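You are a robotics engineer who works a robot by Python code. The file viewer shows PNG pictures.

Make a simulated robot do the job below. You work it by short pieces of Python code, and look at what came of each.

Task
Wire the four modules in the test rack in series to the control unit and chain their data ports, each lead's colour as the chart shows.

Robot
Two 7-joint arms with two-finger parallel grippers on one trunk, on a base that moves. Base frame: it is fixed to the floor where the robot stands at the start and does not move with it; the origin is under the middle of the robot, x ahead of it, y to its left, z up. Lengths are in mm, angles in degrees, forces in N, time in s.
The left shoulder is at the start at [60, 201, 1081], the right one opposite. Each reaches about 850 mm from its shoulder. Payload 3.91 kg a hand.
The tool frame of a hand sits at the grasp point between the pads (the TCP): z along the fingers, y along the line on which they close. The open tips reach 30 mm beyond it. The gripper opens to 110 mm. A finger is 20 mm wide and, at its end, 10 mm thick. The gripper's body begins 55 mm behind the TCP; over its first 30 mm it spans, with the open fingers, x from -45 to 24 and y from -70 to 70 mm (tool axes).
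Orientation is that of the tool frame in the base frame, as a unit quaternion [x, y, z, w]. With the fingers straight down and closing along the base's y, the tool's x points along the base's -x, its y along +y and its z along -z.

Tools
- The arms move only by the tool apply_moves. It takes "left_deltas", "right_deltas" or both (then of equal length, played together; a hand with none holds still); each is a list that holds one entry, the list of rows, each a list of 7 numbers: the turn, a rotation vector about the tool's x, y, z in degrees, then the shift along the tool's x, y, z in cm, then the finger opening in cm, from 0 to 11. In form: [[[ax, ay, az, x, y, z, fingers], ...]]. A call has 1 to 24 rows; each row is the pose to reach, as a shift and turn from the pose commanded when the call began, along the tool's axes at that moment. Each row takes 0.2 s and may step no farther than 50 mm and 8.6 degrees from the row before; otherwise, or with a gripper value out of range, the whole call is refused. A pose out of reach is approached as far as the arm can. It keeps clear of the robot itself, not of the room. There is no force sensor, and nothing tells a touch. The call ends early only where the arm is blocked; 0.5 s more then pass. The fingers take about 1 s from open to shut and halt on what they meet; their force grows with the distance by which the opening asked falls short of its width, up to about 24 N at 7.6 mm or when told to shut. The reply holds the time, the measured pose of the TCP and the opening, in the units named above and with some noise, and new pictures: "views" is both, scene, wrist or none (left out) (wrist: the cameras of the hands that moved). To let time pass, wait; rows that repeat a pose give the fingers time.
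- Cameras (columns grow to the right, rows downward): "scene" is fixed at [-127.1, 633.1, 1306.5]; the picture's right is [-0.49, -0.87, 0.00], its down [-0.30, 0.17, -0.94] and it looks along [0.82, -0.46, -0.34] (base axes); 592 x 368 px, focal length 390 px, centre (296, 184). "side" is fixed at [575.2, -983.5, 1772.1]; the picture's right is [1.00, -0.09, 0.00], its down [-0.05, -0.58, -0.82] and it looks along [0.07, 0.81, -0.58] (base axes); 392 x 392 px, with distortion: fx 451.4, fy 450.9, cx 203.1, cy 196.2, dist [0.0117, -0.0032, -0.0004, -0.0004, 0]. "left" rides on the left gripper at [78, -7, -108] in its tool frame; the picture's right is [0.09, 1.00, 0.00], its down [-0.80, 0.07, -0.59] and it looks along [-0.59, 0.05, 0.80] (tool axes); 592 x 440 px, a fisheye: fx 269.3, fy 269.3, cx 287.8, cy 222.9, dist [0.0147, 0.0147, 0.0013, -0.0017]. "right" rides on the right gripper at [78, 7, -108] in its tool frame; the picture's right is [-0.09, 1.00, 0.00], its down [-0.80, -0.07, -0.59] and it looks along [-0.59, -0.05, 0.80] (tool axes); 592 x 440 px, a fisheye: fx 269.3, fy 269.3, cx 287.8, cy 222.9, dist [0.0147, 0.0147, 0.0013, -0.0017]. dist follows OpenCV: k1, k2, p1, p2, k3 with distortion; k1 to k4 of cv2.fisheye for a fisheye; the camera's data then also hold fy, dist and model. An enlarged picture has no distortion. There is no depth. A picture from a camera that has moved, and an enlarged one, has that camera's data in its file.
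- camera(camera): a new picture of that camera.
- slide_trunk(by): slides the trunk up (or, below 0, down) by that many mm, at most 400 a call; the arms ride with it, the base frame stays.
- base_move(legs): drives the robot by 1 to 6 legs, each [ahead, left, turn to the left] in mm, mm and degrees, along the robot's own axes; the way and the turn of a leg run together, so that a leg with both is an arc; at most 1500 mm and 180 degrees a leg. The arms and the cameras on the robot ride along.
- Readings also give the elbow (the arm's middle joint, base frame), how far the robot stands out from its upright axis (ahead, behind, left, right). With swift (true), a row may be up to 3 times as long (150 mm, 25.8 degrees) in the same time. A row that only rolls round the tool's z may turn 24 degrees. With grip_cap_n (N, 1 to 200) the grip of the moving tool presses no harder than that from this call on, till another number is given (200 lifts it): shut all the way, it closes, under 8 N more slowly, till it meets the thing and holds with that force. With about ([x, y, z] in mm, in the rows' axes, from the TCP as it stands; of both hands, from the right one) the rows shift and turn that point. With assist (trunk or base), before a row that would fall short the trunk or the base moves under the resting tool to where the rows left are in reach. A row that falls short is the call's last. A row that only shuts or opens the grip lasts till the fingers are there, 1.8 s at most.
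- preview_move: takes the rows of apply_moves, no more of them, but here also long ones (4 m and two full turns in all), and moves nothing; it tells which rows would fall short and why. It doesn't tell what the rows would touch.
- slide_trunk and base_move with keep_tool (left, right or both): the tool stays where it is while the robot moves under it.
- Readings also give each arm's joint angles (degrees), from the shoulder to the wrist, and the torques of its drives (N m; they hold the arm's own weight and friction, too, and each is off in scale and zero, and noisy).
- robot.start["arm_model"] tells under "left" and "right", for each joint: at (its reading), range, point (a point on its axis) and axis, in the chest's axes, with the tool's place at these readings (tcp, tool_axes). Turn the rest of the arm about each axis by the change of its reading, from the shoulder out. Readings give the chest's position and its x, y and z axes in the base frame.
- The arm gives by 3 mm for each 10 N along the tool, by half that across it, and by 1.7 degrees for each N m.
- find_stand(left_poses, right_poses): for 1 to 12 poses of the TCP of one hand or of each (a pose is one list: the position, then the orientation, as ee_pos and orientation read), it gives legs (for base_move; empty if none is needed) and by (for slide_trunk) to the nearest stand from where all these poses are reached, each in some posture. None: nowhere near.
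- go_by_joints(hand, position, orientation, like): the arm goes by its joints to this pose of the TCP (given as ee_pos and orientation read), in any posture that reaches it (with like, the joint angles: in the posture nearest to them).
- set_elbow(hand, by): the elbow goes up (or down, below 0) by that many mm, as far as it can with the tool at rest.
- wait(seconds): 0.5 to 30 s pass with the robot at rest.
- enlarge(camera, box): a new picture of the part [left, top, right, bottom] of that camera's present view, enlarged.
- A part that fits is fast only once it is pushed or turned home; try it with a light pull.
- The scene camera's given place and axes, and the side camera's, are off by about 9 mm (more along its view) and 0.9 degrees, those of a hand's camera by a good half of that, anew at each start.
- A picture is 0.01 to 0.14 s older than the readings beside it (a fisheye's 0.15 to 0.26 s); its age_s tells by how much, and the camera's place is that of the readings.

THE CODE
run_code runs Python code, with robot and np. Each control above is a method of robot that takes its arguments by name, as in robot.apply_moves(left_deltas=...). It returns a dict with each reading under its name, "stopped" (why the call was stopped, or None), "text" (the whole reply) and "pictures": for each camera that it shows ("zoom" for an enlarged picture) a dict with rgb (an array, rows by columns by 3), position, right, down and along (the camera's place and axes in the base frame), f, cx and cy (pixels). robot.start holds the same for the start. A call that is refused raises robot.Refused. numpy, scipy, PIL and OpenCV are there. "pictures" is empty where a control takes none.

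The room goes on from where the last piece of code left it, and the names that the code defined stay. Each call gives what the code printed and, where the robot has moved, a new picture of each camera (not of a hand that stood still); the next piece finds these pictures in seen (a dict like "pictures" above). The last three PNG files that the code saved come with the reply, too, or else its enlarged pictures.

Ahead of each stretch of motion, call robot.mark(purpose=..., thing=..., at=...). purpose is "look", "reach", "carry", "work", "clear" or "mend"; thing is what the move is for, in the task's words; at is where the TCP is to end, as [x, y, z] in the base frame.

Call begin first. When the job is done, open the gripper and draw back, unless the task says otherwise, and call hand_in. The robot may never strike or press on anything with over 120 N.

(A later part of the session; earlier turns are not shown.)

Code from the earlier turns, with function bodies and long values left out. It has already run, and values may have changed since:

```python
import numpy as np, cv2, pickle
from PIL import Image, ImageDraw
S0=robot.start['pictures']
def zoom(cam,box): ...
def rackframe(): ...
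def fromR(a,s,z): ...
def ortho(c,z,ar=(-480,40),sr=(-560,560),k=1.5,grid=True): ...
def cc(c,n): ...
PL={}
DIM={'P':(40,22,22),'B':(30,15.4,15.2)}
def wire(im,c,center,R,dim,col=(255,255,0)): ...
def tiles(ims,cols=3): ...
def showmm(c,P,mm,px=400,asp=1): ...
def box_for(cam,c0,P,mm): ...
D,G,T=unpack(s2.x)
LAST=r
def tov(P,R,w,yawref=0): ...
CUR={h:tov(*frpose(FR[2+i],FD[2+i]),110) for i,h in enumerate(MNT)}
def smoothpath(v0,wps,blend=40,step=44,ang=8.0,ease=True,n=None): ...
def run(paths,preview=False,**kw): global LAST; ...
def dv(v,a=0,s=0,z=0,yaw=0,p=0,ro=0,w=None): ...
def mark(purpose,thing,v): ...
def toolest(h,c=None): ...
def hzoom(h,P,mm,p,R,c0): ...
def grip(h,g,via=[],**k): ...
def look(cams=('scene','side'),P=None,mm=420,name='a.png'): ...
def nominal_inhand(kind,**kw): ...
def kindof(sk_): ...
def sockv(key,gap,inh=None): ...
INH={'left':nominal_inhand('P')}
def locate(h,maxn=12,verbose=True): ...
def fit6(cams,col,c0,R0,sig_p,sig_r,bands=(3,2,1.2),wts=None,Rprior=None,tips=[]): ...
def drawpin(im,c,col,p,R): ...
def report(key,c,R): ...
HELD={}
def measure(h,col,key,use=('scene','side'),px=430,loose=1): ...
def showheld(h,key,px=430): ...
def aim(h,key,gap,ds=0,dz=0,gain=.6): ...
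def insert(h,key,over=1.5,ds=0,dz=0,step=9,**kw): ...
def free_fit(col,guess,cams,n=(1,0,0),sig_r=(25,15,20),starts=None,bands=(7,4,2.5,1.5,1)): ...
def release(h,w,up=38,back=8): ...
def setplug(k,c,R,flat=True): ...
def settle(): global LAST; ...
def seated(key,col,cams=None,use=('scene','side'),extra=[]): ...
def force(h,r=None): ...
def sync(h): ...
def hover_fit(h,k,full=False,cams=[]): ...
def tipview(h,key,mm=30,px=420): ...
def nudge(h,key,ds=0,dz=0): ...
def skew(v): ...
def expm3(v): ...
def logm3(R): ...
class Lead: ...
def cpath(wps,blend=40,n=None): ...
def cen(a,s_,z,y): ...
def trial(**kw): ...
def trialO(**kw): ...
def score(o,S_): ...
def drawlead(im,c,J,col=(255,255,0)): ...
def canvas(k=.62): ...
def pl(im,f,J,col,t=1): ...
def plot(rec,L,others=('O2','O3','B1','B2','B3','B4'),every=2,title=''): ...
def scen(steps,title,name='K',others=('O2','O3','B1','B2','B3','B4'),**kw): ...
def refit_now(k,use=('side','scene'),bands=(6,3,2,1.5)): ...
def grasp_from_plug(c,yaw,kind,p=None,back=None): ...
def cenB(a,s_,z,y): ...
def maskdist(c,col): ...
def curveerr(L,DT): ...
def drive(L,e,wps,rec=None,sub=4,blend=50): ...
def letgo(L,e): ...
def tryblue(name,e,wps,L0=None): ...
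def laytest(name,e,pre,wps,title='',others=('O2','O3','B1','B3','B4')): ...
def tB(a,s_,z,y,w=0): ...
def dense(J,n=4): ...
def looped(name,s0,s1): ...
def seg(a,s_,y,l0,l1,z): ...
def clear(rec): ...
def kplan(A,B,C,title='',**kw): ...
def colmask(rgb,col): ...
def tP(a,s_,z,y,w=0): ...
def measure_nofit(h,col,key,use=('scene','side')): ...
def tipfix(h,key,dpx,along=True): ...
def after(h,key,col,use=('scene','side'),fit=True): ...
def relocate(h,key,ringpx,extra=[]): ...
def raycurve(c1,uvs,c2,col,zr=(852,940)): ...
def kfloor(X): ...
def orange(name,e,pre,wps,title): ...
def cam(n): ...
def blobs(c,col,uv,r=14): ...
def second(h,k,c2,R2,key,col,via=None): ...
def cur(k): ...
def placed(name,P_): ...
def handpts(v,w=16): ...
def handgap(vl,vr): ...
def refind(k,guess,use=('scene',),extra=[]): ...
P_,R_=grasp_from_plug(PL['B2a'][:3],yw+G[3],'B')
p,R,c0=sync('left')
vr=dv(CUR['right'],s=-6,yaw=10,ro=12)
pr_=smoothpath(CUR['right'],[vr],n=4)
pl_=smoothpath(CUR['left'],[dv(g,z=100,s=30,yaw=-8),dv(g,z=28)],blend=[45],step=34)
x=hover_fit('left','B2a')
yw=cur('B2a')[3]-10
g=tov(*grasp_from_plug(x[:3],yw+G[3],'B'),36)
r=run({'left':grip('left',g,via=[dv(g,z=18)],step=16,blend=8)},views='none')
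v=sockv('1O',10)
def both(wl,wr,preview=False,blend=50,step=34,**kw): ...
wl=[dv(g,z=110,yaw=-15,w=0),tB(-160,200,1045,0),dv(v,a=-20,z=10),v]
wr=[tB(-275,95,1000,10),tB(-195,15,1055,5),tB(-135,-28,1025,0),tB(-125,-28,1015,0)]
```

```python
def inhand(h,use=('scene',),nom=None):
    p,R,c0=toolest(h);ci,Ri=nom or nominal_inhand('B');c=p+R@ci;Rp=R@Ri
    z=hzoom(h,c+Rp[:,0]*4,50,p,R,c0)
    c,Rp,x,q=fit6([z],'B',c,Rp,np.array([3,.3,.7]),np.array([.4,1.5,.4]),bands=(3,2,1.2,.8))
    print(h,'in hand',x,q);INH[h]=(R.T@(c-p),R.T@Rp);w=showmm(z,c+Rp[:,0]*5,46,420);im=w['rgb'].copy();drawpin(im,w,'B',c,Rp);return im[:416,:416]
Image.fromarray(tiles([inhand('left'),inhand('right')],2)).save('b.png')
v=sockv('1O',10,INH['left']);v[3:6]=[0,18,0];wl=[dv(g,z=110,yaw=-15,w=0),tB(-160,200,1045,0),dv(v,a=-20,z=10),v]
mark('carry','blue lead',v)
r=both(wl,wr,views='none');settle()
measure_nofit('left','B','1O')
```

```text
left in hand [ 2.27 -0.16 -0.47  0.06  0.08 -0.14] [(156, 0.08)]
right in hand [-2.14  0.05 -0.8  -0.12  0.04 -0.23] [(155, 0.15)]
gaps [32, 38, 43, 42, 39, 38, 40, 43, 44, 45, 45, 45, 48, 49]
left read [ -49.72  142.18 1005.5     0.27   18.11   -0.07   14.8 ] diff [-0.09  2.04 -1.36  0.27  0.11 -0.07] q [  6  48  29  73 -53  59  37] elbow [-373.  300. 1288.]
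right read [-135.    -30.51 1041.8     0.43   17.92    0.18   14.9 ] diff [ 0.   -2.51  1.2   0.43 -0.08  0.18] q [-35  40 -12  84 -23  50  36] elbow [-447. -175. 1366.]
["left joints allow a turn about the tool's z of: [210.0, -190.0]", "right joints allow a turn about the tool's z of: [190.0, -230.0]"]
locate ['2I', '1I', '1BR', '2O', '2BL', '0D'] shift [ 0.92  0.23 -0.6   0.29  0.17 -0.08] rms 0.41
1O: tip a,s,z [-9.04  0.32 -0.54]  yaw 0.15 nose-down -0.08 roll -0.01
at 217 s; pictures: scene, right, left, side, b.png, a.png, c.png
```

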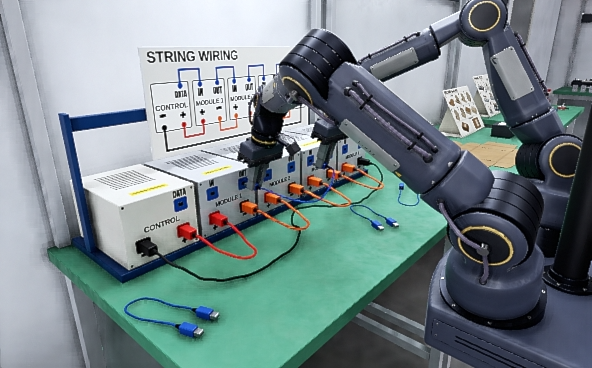

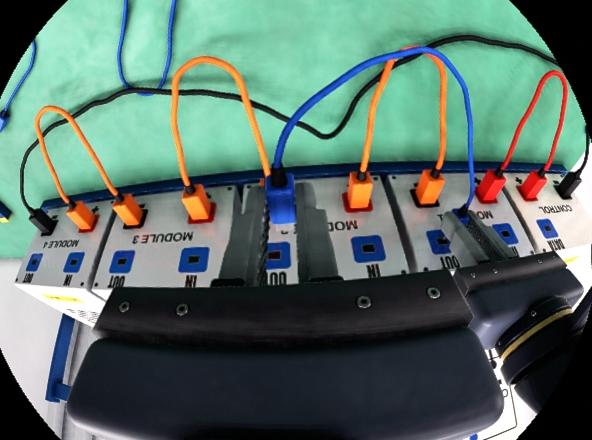

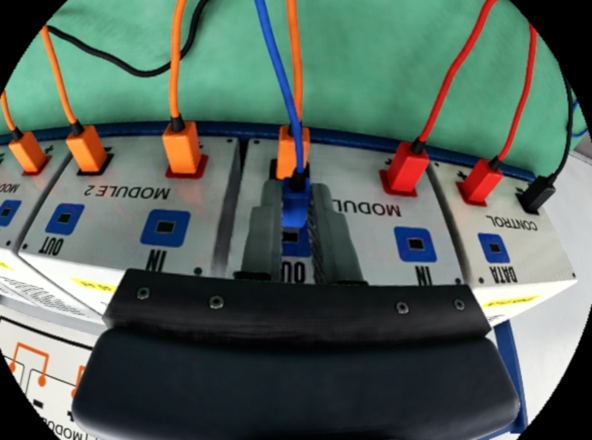

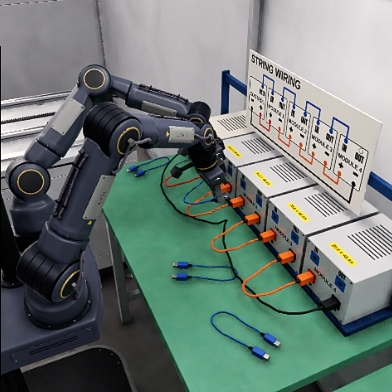

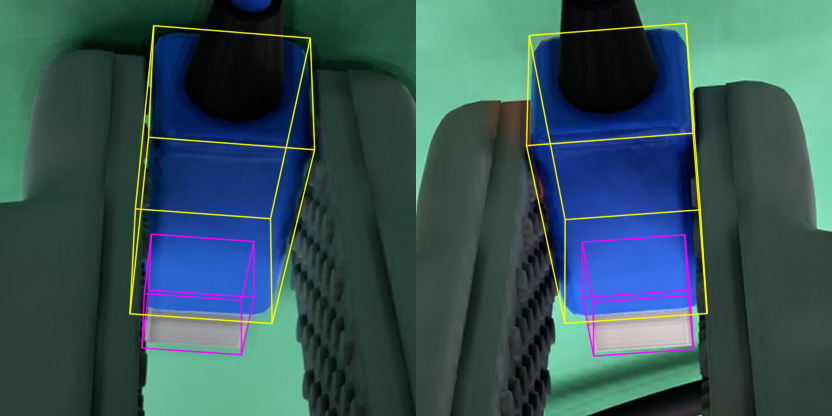

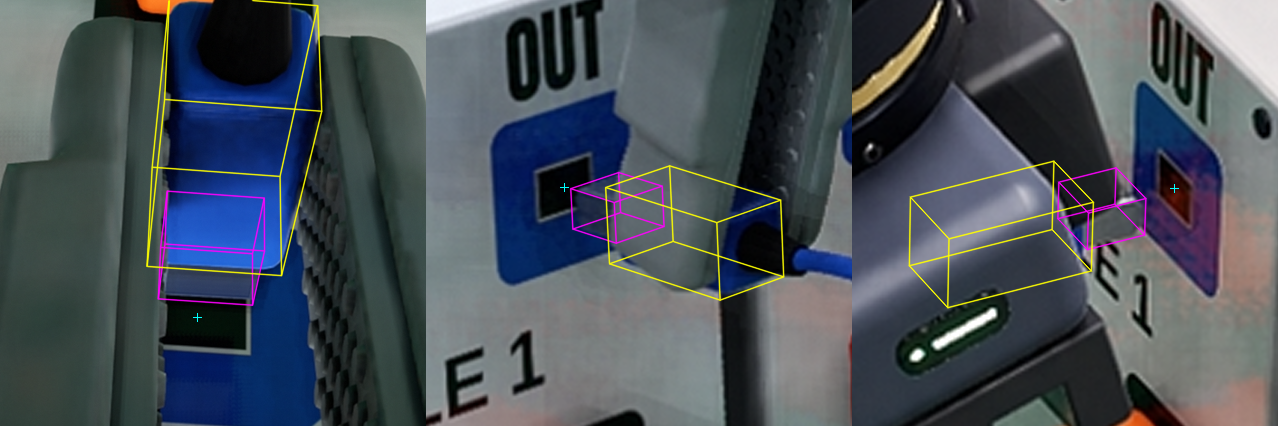

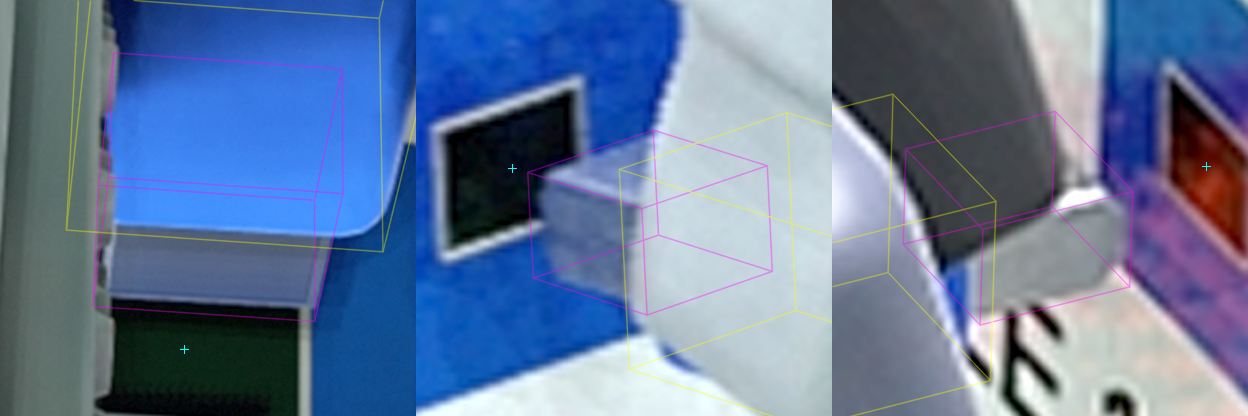

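```python
_dp=drawpin
def drawpin(im,c,col,p,R):
    if col!='B':return _dp(im,c,col,p,R)
    wire(im,c,p+R[:,0]*21,R,(12,12,7),(255,0,255));wire(im,c,p,R,DIM['B'])
def shiftH(h,key,ds=0,dz=0,da=0):
    H=HELD[h];n,l=rackframe();H['c']=H['c']+n*da+l*ds+np.array([0,0,dz]);INH[h]=(H['R'].T@(H['c']-H['p']),H['R'].T@H['Rp']);report(key,H['c'],H['Rp'])
shiftH('left','1O',-.15,.65)
h='left';H=HELD[h];CUR[h]=tov(H['p'],H['R'],0);a,b=aim(h,'1O',3),aim(h,'1O',-4)
mark('work','blue lead',aim(h,'1O',-12))
r=run({h:np.vstack([[a],smoothpath(a,[b],step=2.5,ease=False)])},views='none');print(LAST['left_joint torques']);settle()
measure_nofit('left','B','1O')
```

```text
1O: tip a,s,z [-9.04  0.17  0.11]  yaw 0.15 nose-down -0.08 roll -0.01
left read [ -36.27  138.8  1006.9     0.28   18.     -0.05   14.8 ] diff [-0.63 -1.45  0.71  0.08 -0.12  0.02] q [  5  50  29  69 -53  61  35] elbow [-366.  296. 1277.]
["left joints allow a turn about the tool's z of: [210.0, -190.0]"]
[-7.72, -16.84, 5.02, -5.72, -0.27, -0.57, -0.1]
locate ['2TL', '2I', '1I', '1TL', '0TR', '2O', '1BR'] shift [-1.01 -0.48  0.35  0.19 -0.06  0.04] rms 0.34
1O: tip a,s,z [ 2.96 -0.33  0.3 ]  yaw 0.25 nose-down 0.03 roll 0.04
at 218 s; pictures: scene, left, side, a.png, c.png
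```

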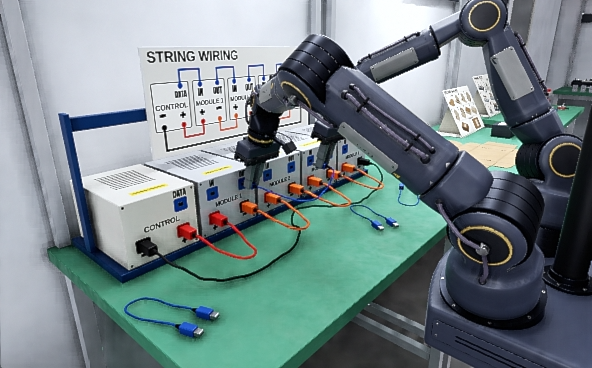

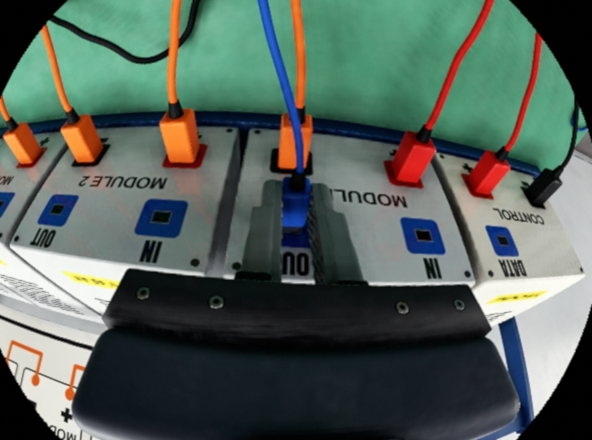

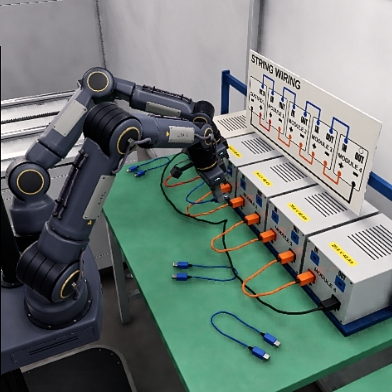

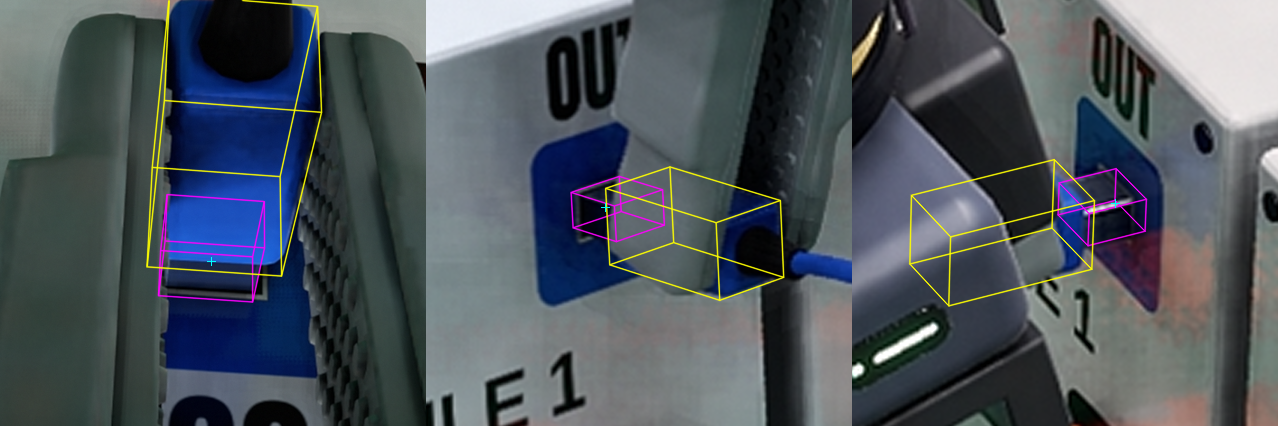

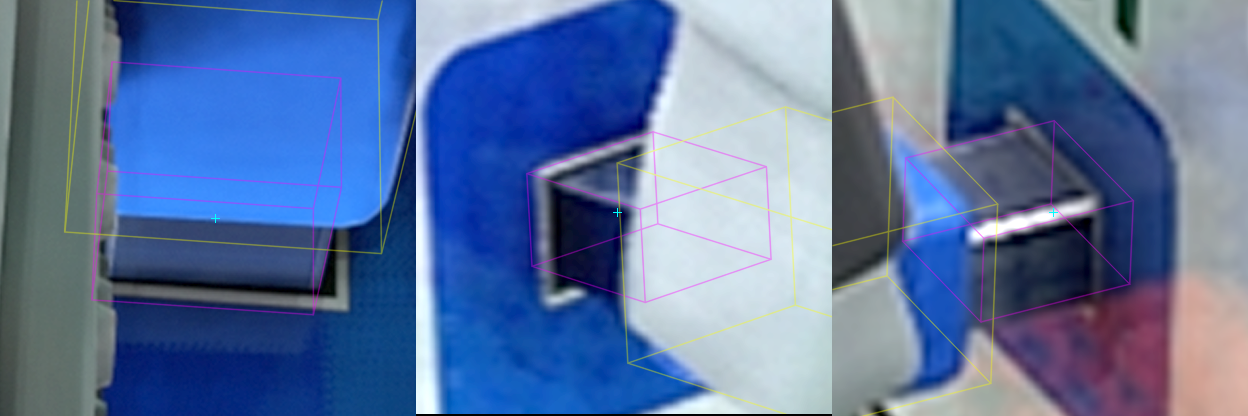

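```python
b=dv(CUR['left'],a=8+5.5)
r=run({'left':smoothpath(CUR['left'],[b],step=4.5)},views='none');print(LAST['left_joint torques']);settle()
after('left','1O','B')
```

```text
left read [ -27.91  140.45 1006.2     0.4    17.55    0.13   14.8 ] diff [-5.76  0.2   0.01  0.2  -0.56  0.2 ] q [  4  52  29  65 -52  62  33] elbow [-358.  290. 1269.]
["left joints allow a turn about the tool's z of: [210.0, -190.0]"]
[-6.85, -17.32, 4.73, -7.91, -1.07, -2.04, -0.12]
locate ['1TR', '2TL', '2I', '1I', '1TL', '0TR', '2O', '1BR'] shift [-3.87 -0.29  0.53  0.14 -0.52  0.06] rms 0.48
1O: tip a,s,z [13.4  -0.17  0.17]  yaw 0.20 nose-down 0.49 roll 0.05
at 220 s; pictures: scene, left, side, b.png
```

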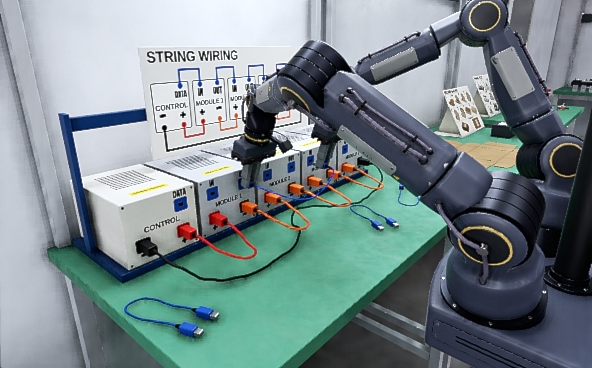

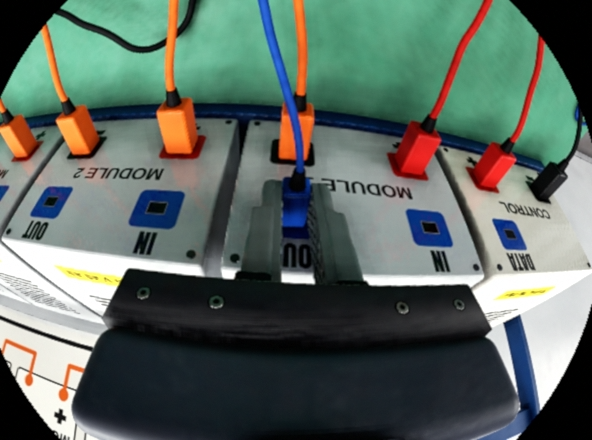

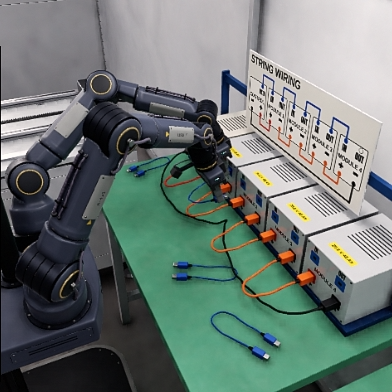

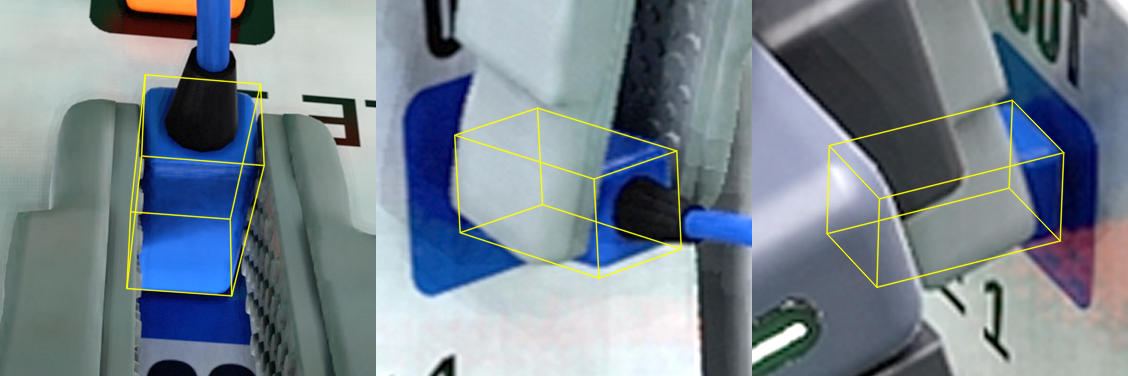

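```python
r=run({'left':np.array([dv(CUR['left'],a=1.5),dv(CUR['left'],a=2.5)])},views='none');print(LAST['left_joint torques']);settle()
after('left','1O','B')
```

```text
left read [ -27.63  140.35 1006.4     0.39   17.2     0.08   14.8 ] diff [-7.98  0.1   0.21  0.19 -0.92  0.15] q [  4  52  29  64 -52  63  33] elbow [-356.  286. 1267.]
["left joints allow a turn about the tool's z of: [210.0, -190.0]"]
[-7.01, -17.69, 4.89, -9.82, -1.74, -3.56, -0.1]
locate ['1TR', '2TL', '2I', '1I', '1TL', '0TR', '2O', '1BR'] shift [-6.1  -0.4   0.74  0.16 -0.93  0.18] rms 0.67
1O: tip a,s,z [13.48 -0.22  0.09]  yaw 0.22 nose-down 0.90 roll 0.17
at 222 s; pictures: scene, side, b.png
```

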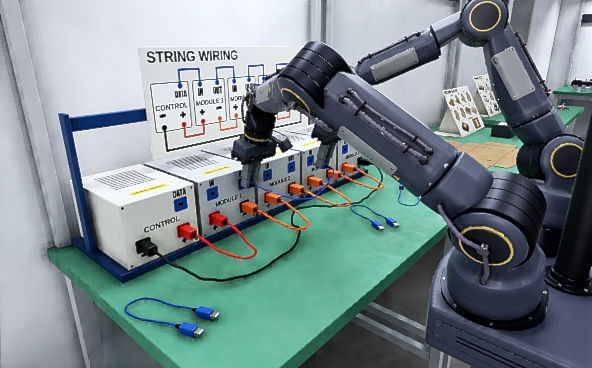

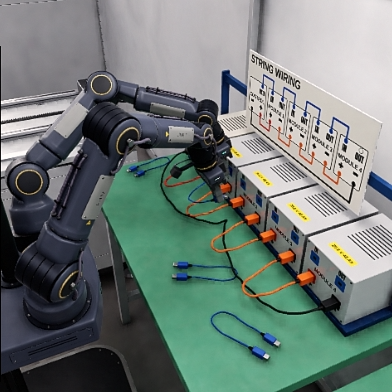

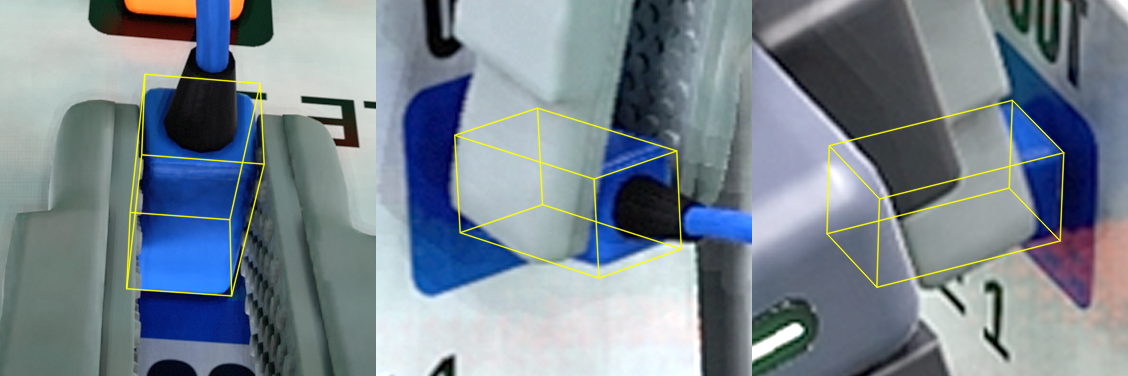

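```python
def swap(hA,wA,hB,key,delay=4):
    pre,o,u=release(hA,30,up=32,back=10)
    pA=np.vstack([pre,smoothpath(o,[u]+wA,blend=25)])
    p,R,c0=sync(hB);CUR[hB]=tov(p,R,0,CUR[hB][3])
    v=sockv(key,9,INH[hB]);v[3:6]=[0,18,0]
    pB=np.vstack([[CUR[hB]]*delay,smoothpath(CUR[hB],[dv(v,a=-22,z=6),v],blend=20,step=28)])
    n=max(len(pA),len(pB));ps={hA:np.vstack([pA]+[pA[-1:]]*(n-len(pA))),hB:np.vstack([pB]+[pB[-1:]]*(n-len(pB)))}
    gaps=[handgap(a,b) for a,b in zip(ps['left'],ps['right'])];print('gaps',gaps);assert min(gaps)>20
    mark('carry','blue lead',v);r=run(ps,views='none');settle();measure_nofit(hB,'B',key)
swap('left',[[-175,300,1085,-40,18,0,32]],'right','2I')
```

```text
sync [-0.11 -1.99  0.68  0.27 -0.    0.15]
gaps [64, 64, 64, 76, 92, 98, 111, 130, 152, 171, 173]
left read [-173.99  300.11 1085.6   -40.08   18.      0.05   31.8 ] diff [ 1.01  0.11  0.6  -0.08 -0.    0.05] q [ 47  24  52  89 -30  64 -31] elbow [-524.  402. 1337.]
right read [ -44.64   50.47 1006.1    -0.18   17.77    0.07   14.9 ] diff [-0.43  0.63 -1.1  -0.18 -0.23  0.07] q [-33  63 -10  52 -20  60  34] elbow [-371. -103. 1281.]
["left joints allow a turn about the tool's z of: [160.0, -220.0]", "right joints allow a turn about the tool's z of: [160.0, -220.0]"]
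locate ['2I', '2O', '2BL', '1I', '1BR', '3I'] shift [ 0.84 -0.49 -2.38 -0.16 -0.23  0.2 ] rms 0.58
2I: tip a,s,z [-8.29 -0.7  -2.55]  yaw -0.39 nose-down 0.28 roll 0.08
at 225 s; pictures: scene, right, left, side, a.png, c.png
```

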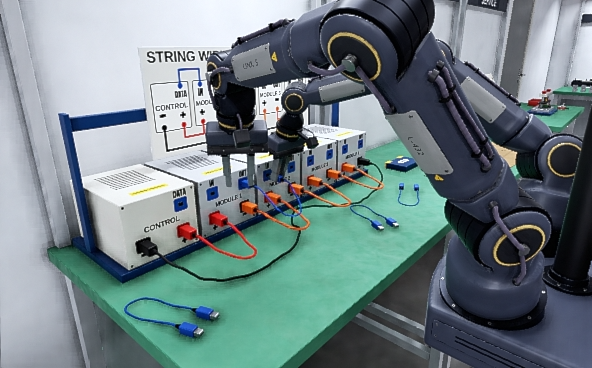

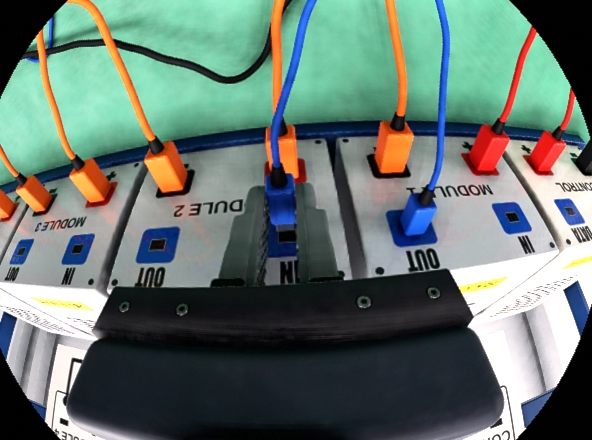

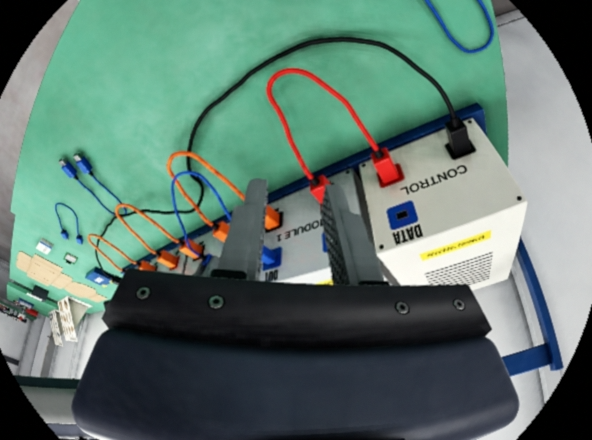

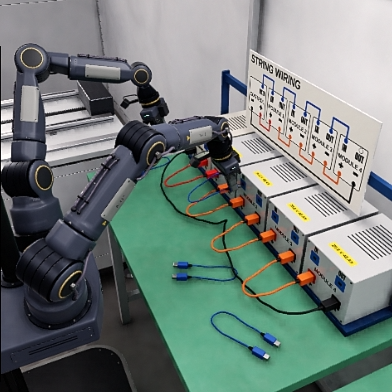

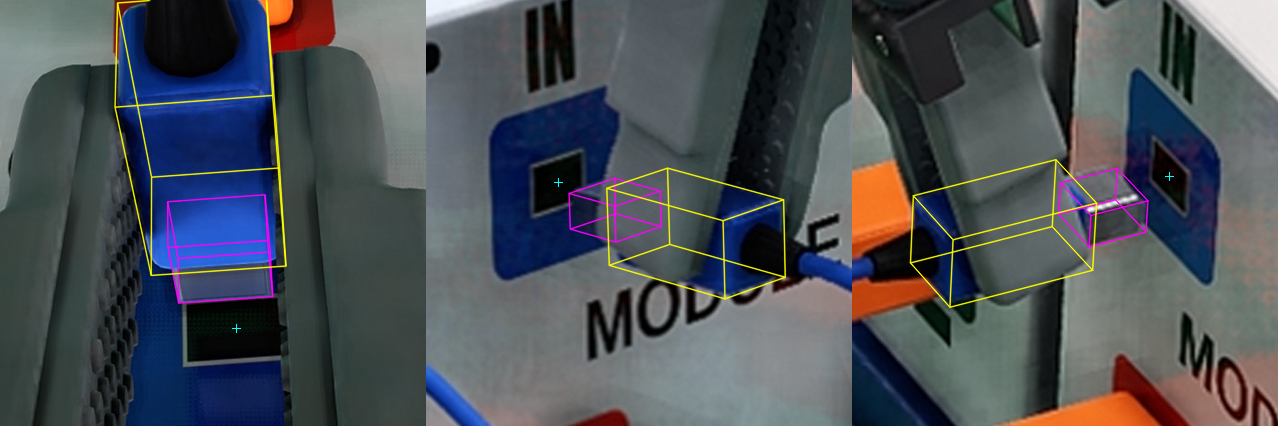

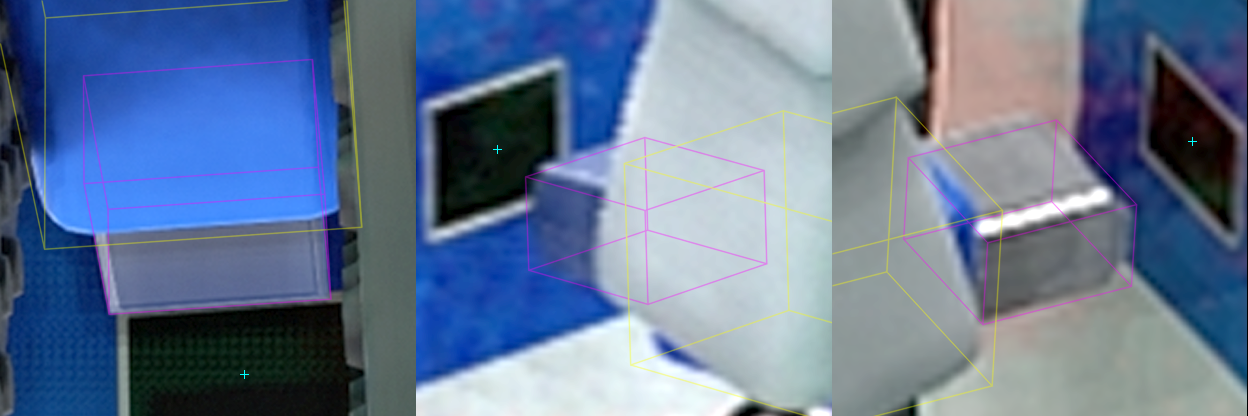

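```python
def insertB(h,key,over=6.5):
    H=HELD[h];CUR[h]=tov(H['p'],H['R'],0);a,b,c=aim(h,key,4),aim(h,key,-3),aim(h,key,-12-over)
    mark('work','blue lead',aim(h,key,-12))
    r=run({h:np.vstack([[a],smoothpath(a,[b],step=2.4,ease=False),smoothpath(b,[c],step=5)])},views='none');print(LAST[h+'_joint torques']);settle();after(h,key,'B')
shiftH('right','2I',-.1,.65)
insertB('right','2I')
```

```text
2I: tip a,s,z [-8.29 -0.8  -1.9 ]  yaw -0.39 nose-down 0.28 roll 0.08
right read [ -22.76   50.95 1007.2    -0.11   17.26   -0.09   14.9 ] diff [-6.11  0.93  0.58 -0.19 -0.67 -0.24] q [-31  68  -9  41 -19  66  31] elbow [-355.  -98. 1256.]
["right joints allow a turn about the tool's z of: [150.0, -210.0]"]
[-4.87, -27.6, -0.8, -12.54, -1.43, -2.55, -0.03]
locate ['2TL', '1TR', '2O', '2TR', '3TL', '1I', '2BL'] shift [-4.87  0.43  0.36 -0.27 -0.73 -0.26] rms 0.67
2I: tip a,s,z [13.3   0.14 -0.09]  yaw -0.43 nose-down 0.84 roll -0.23
at 228 s; pictures: scene, right, side, b.png
```

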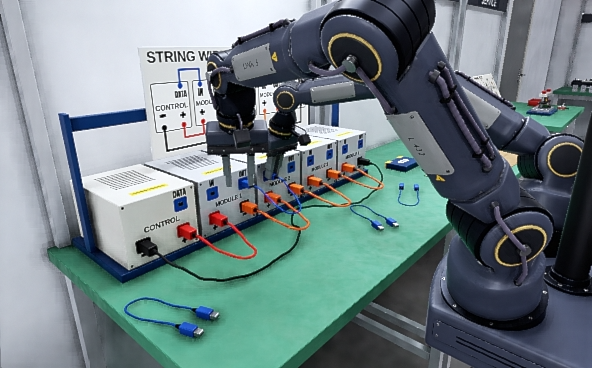

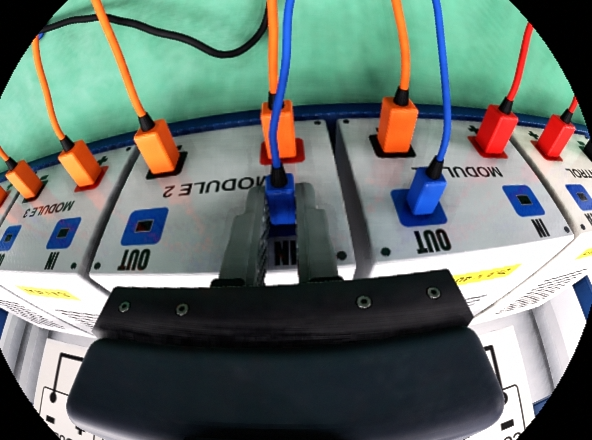

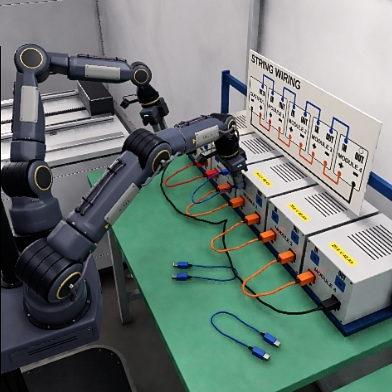

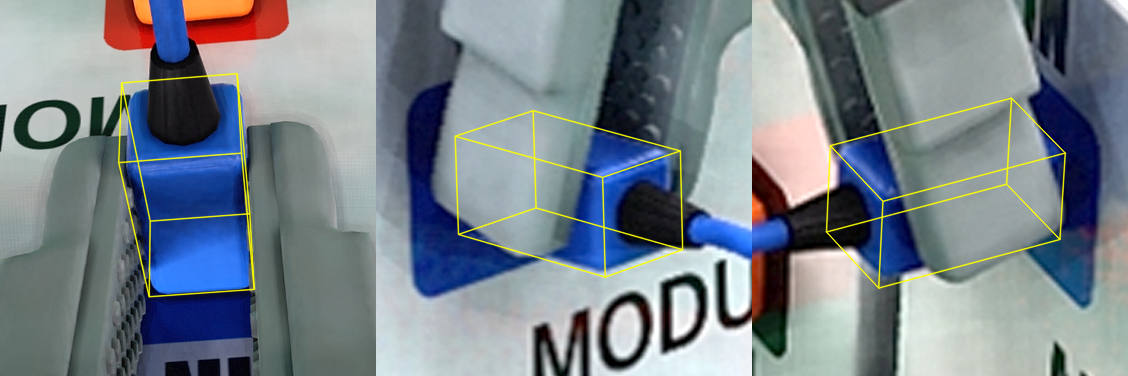

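```python
import inspect
names=['release','swap','grip','both','handgap','go','run','smoothpath','graspv','tB','dv','inhand','measure_nofit','insertB','after','sockv','hover_fit','refit_now','refind','setplug','sync','settle','mark','look','shiftH','relocate','seated','cur','grasp_from_plug','free_fit','fzoom','hzoom','cam','ortho','laytest','drive','placed']
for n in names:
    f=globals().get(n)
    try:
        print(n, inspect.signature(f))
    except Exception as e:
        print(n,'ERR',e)
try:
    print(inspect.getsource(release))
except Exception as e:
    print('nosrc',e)
print(CUR)
print({k:np.round(v,1) for k,v in PL.items() if k[0]=='B'})
```

```text
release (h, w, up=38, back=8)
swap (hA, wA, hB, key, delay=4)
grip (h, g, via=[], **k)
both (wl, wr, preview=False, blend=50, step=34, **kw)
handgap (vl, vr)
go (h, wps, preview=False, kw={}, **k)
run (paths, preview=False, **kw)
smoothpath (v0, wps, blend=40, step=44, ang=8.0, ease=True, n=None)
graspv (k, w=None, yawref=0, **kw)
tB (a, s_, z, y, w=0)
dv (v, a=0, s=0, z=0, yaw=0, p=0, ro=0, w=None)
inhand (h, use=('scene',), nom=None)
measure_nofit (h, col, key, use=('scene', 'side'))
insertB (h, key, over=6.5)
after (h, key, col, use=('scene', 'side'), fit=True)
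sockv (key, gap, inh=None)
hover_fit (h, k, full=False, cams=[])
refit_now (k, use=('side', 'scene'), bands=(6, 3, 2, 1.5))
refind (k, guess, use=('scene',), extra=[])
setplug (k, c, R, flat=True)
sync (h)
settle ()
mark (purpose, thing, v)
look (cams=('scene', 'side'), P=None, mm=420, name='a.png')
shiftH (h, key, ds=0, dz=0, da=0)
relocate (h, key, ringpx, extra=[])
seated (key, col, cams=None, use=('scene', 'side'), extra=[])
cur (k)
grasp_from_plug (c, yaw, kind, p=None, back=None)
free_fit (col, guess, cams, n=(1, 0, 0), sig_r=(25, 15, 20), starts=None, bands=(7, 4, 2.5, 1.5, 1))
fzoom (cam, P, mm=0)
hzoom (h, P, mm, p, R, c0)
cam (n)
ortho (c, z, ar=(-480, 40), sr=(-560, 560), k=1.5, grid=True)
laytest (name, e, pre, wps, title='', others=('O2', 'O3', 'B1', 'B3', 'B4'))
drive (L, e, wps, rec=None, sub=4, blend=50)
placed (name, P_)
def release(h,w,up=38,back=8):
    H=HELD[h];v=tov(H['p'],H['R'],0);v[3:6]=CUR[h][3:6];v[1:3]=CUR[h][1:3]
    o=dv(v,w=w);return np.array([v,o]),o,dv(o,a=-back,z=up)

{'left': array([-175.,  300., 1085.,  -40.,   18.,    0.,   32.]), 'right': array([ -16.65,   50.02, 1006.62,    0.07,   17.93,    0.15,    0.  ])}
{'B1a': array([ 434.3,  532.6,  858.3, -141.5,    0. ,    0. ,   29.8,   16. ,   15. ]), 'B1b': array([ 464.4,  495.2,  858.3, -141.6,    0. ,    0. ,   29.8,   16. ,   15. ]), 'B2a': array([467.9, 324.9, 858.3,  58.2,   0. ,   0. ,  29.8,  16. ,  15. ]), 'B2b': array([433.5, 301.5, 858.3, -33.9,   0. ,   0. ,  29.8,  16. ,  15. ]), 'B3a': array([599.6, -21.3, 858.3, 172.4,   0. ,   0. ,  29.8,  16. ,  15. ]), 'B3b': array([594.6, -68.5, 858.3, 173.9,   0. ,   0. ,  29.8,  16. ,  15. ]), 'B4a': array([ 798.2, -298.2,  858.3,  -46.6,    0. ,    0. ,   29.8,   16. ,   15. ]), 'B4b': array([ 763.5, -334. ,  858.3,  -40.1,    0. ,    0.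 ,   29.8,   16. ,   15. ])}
at 228 s; pictures: none, as the robot has not moved
```

```python
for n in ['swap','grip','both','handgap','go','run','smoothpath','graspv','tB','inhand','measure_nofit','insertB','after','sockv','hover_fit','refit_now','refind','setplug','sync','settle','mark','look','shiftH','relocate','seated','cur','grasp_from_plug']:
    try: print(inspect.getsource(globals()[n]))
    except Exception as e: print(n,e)
look()
```

```text
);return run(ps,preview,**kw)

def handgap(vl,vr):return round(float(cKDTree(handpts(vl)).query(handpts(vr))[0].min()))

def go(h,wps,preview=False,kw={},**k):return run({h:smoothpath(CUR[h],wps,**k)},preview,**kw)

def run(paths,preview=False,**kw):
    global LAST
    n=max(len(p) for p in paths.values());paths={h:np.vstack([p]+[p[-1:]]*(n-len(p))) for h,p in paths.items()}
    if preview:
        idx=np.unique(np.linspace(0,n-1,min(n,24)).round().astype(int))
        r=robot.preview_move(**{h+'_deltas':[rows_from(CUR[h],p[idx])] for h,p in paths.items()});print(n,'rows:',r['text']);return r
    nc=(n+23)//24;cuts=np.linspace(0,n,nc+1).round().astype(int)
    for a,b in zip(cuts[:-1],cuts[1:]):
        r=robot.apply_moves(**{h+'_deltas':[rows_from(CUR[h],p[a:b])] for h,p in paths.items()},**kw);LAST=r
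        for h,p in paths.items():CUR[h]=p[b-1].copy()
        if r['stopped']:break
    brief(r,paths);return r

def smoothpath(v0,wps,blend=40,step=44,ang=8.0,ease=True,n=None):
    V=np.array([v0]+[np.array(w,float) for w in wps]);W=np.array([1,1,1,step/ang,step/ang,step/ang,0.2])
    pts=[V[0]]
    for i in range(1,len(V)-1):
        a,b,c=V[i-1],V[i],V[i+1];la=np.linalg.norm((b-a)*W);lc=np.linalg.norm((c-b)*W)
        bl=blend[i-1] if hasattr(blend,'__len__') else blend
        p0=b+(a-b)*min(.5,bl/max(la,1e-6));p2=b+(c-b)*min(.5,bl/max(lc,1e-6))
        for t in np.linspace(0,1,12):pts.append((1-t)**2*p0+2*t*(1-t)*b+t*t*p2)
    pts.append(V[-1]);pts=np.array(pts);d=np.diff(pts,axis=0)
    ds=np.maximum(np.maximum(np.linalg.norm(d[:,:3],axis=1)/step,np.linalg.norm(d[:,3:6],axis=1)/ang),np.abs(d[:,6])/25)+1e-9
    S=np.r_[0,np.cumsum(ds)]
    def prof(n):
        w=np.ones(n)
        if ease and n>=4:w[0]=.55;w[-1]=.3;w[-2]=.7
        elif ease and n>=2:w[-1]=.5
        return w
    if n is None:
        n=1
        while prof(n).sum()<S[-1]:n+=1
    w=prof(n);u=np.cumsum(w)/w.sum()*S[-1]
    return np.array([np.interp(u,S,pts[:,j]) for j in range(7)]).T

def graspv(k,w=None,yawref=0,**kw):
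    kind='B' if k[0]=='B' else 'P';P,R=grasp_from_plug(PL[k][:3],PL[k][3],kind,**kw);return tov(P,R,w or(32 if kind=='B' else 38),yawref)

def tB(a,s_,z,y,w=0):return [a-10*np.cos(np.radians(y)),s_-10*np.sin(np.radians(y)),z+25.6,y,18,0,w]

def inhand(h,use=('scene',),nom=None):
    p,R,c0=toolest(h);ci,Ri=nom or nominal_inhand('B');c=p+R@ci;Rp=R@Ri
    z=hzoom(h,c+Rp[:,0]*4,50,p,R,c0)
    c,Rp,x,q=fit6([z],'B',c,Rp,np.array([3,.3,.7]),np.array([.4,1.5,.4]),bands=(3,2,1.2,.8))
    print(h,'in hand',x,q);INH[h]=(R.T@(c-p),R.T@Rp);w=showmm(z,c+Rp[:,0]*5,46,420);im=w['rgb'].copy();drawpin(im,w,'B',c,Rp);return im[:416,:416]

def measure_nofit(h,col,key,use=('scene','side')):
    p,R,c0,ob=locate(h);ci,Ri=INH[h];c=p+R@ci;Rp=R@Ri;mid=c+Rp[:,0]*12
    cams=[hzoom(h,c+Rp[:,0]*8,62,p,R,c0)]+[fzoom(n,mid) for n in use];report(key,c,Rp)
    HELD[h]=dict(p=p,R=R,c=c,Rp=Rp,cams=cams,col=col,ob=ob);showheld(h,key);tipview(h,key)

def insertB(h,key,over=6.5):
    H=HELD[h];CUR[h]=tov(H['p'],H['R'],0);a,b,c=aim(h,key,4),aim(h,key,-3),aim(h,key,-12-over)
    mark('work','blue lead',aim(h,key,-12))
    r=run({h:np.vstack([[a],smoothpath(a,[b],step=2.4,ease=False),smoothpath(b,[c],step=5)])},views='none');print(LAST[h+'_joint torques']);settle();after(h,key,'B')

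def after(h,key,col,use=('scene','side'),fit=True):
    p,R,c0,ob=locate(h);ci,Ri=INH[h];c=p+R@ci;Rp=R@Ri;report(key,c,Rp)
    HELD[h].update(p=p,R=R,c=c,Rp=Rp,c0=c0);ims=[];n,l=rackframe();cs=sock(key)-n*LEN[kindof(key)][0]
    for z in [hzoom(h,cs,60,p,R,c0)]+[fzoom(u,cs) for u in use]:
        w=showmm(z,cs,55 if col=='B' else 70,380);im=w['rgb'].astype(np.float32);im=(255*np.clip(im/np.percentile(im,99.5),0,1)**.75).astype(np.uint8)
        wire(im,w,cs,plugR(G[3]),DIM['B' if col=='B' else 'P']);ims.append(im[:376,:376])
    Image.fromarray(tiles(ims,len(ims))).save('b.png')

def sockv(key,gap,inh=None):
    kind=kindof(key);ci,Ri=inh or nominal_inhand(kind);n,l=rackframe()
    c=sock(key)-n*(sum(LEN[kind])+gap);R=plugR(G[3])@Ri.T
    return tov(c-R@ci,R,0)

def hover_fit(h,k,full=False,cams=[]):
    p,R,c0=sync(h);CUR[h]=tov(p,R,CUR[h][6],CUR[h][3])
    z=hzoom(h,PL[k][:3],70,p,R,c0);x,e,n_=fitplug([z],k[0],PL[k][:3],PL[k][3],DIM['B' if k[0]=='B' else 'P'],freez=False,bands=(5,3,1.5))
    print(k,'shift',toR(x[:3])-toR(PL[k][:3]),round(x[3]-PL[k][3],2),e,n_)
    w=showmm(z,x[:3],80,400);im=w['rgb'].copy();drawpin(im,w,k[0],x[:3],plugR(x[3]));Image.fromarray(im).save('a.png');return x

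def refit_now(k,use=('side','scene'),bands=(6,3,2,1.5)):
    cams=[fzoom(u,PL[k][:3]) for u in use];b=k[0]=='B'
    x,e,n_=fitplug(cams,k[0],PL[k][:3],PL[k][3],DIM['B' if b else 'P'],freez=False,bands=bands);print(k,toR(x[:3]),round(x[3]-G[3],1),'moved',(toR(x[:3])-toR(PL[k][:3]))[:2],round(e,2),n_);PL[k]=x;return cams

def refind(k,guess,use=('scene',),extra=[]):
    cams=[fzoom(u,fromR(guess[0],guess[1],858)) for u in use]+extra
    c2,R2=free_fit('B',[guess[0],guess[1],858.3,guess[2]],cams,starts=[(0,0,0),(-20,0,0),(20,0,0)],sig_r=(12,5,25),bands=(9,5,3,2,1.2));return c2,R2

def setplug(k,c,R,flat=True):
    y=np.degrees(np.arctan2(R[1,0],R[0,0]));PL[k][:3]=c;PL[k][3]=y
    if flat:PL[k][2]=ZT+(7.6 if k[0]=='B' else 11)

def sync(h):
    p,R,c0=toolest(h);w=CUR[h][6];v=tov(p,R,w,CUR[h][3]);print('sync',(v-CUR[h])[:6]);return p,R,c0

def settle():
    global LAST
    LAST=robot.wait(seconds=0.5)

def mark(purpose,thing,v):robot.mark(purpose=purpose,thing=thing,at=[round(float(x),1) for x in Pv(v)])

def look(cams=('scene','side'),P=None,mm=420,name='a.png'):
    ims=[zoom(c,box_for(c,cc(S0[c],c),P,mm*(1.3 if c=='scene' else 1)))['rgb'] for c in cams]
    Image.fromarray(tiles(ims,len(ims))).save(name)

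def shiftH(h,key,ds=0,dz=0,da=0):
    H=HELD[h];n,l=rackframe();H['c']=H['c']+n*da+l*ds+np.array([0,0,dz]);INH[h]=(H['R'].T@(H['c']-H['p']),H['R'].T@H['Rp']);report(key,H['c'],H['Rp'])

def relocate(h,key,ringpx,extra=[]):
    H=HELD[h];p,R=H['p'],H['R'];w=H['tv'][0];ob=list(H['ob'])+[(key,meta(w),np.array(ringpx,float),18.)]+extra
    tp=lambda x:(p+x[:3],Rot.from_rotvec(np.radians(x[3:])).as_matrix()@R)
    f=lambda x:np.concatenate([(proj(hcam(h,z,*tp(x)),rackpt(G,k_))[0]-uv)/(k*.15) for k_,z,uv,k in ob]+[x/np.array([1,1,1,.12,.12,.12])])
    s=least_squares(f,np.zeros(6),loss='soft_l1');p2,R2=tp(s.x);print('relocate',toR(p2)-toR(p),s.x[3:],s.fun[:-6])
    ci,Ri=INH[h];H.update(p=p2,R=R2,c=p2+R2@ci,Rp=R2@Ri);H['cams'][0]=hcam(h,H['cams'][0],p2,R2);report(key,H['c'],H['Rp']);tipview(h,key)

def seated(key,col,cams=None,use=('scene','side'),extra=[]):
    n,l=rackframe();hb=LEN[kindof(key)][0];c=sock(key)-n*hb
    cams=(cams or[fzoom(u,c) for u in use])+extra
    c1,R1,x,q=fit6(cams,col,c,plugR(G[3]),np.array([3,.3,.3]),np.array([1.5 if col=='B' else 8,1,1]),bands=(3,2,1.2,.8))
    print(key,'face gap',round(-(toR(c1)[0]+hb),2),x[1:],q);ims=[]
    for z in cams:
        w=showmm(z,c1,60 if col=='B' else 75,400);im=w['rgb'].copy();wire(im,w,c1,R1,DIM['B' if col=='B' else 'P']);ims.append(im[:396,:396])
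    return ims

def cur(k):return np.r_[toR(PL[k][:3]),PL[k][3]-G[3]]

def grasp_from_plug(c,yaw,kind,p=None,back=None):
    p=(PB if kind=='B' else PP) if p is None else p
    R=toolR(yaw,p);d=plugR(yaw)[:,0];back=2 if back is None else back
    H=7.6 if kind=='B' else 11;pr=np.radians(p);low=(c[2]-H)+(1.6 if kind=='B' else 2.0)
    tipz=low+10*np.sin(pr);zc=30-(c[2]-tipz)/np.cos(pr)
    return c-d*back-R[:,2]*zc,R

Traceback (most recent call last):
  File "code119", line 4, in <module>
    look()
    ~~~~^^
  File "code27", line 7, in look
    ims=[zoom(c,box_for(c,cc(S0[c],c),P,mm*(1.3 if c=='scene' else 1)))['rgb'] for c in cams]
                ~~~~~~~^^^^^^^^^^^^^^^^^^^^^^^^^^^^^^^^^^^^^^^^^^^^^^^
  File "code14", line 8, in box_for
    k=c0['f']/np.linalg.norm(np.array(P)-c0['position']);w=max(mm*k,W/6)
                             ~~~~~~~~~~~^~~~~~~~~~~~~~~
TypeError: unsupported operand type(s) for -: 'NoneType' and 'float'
at 228 s; pictures: none, as the robot has not moved
```

```python
c1=cam('scene');c2=cam('side')
Image.fromarray(c1['rgb']).resize((1184,736),Image.LANCZOS).save('a.png')
Image.fromarray(c2['rgb']).resize((1176,1176),Image.LANCZOS).save('b.png')
```

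```text
at 228 s; pictures: a.png, b.png
```

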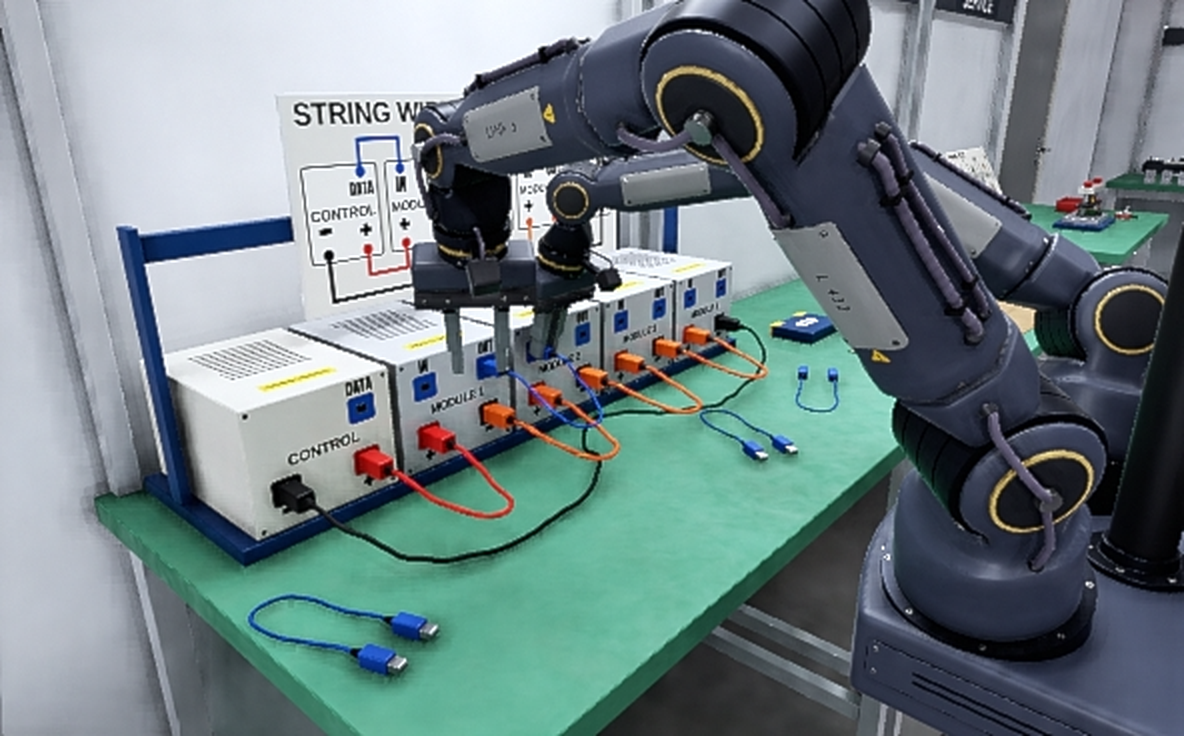

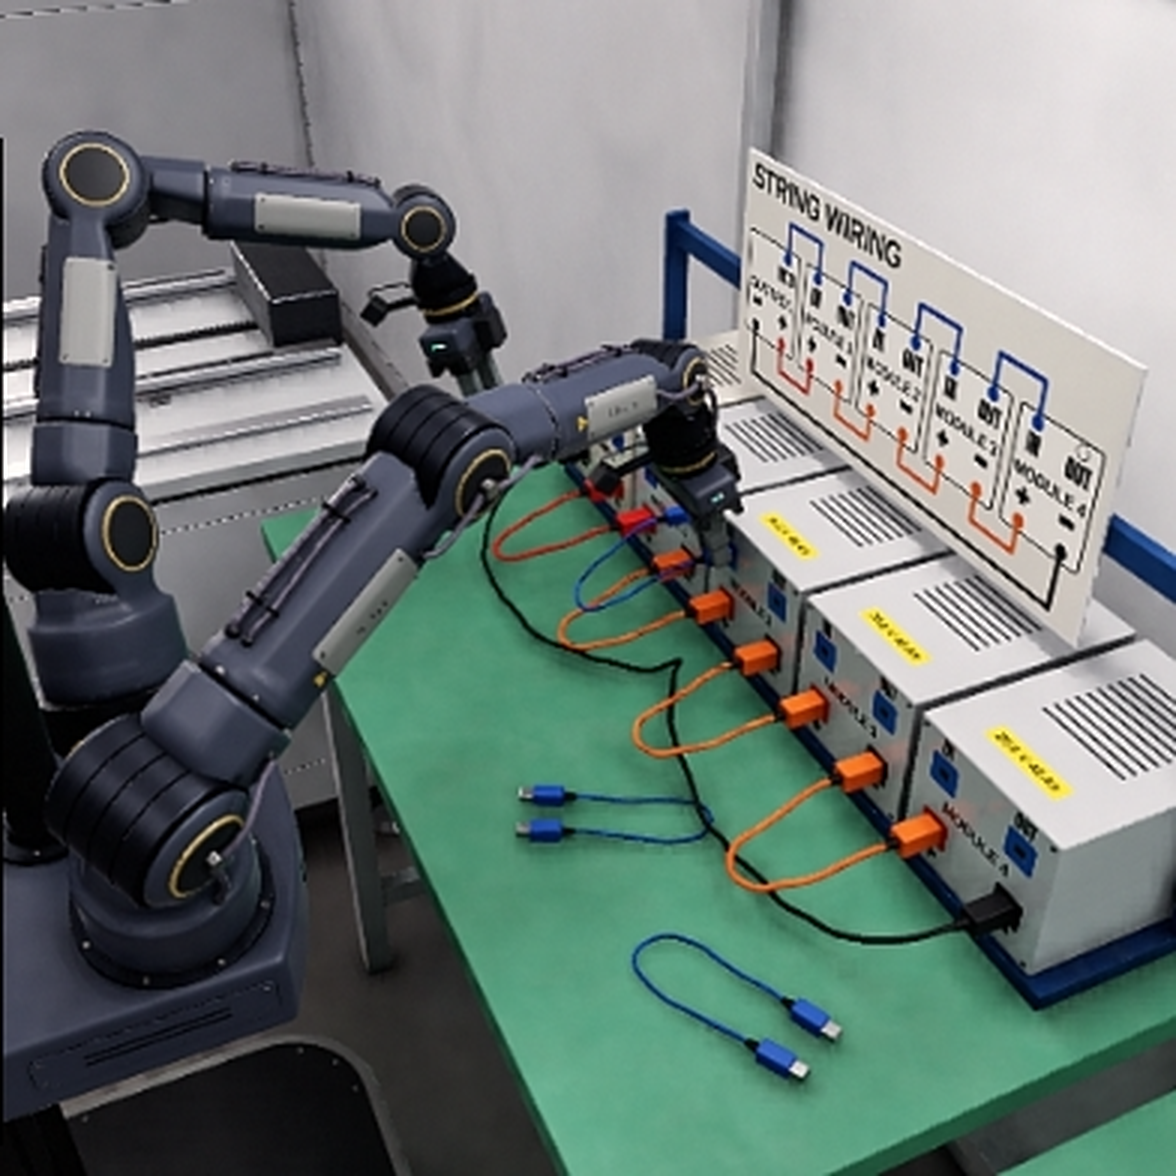

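```python
look(P=fromR(-200,-140,860),mm=330)
z=zoom('side',box_for('side',cc(S0['side'],'side'),fromR(-200,-200,860),520));z=cc(z,'side')
Image.fromarray(ortho(z,853,ar=(-420,0),sr=(-520,120),k=2)).save('b.png')
```

```text
at 228 s; pictures: a.png, b.png
```

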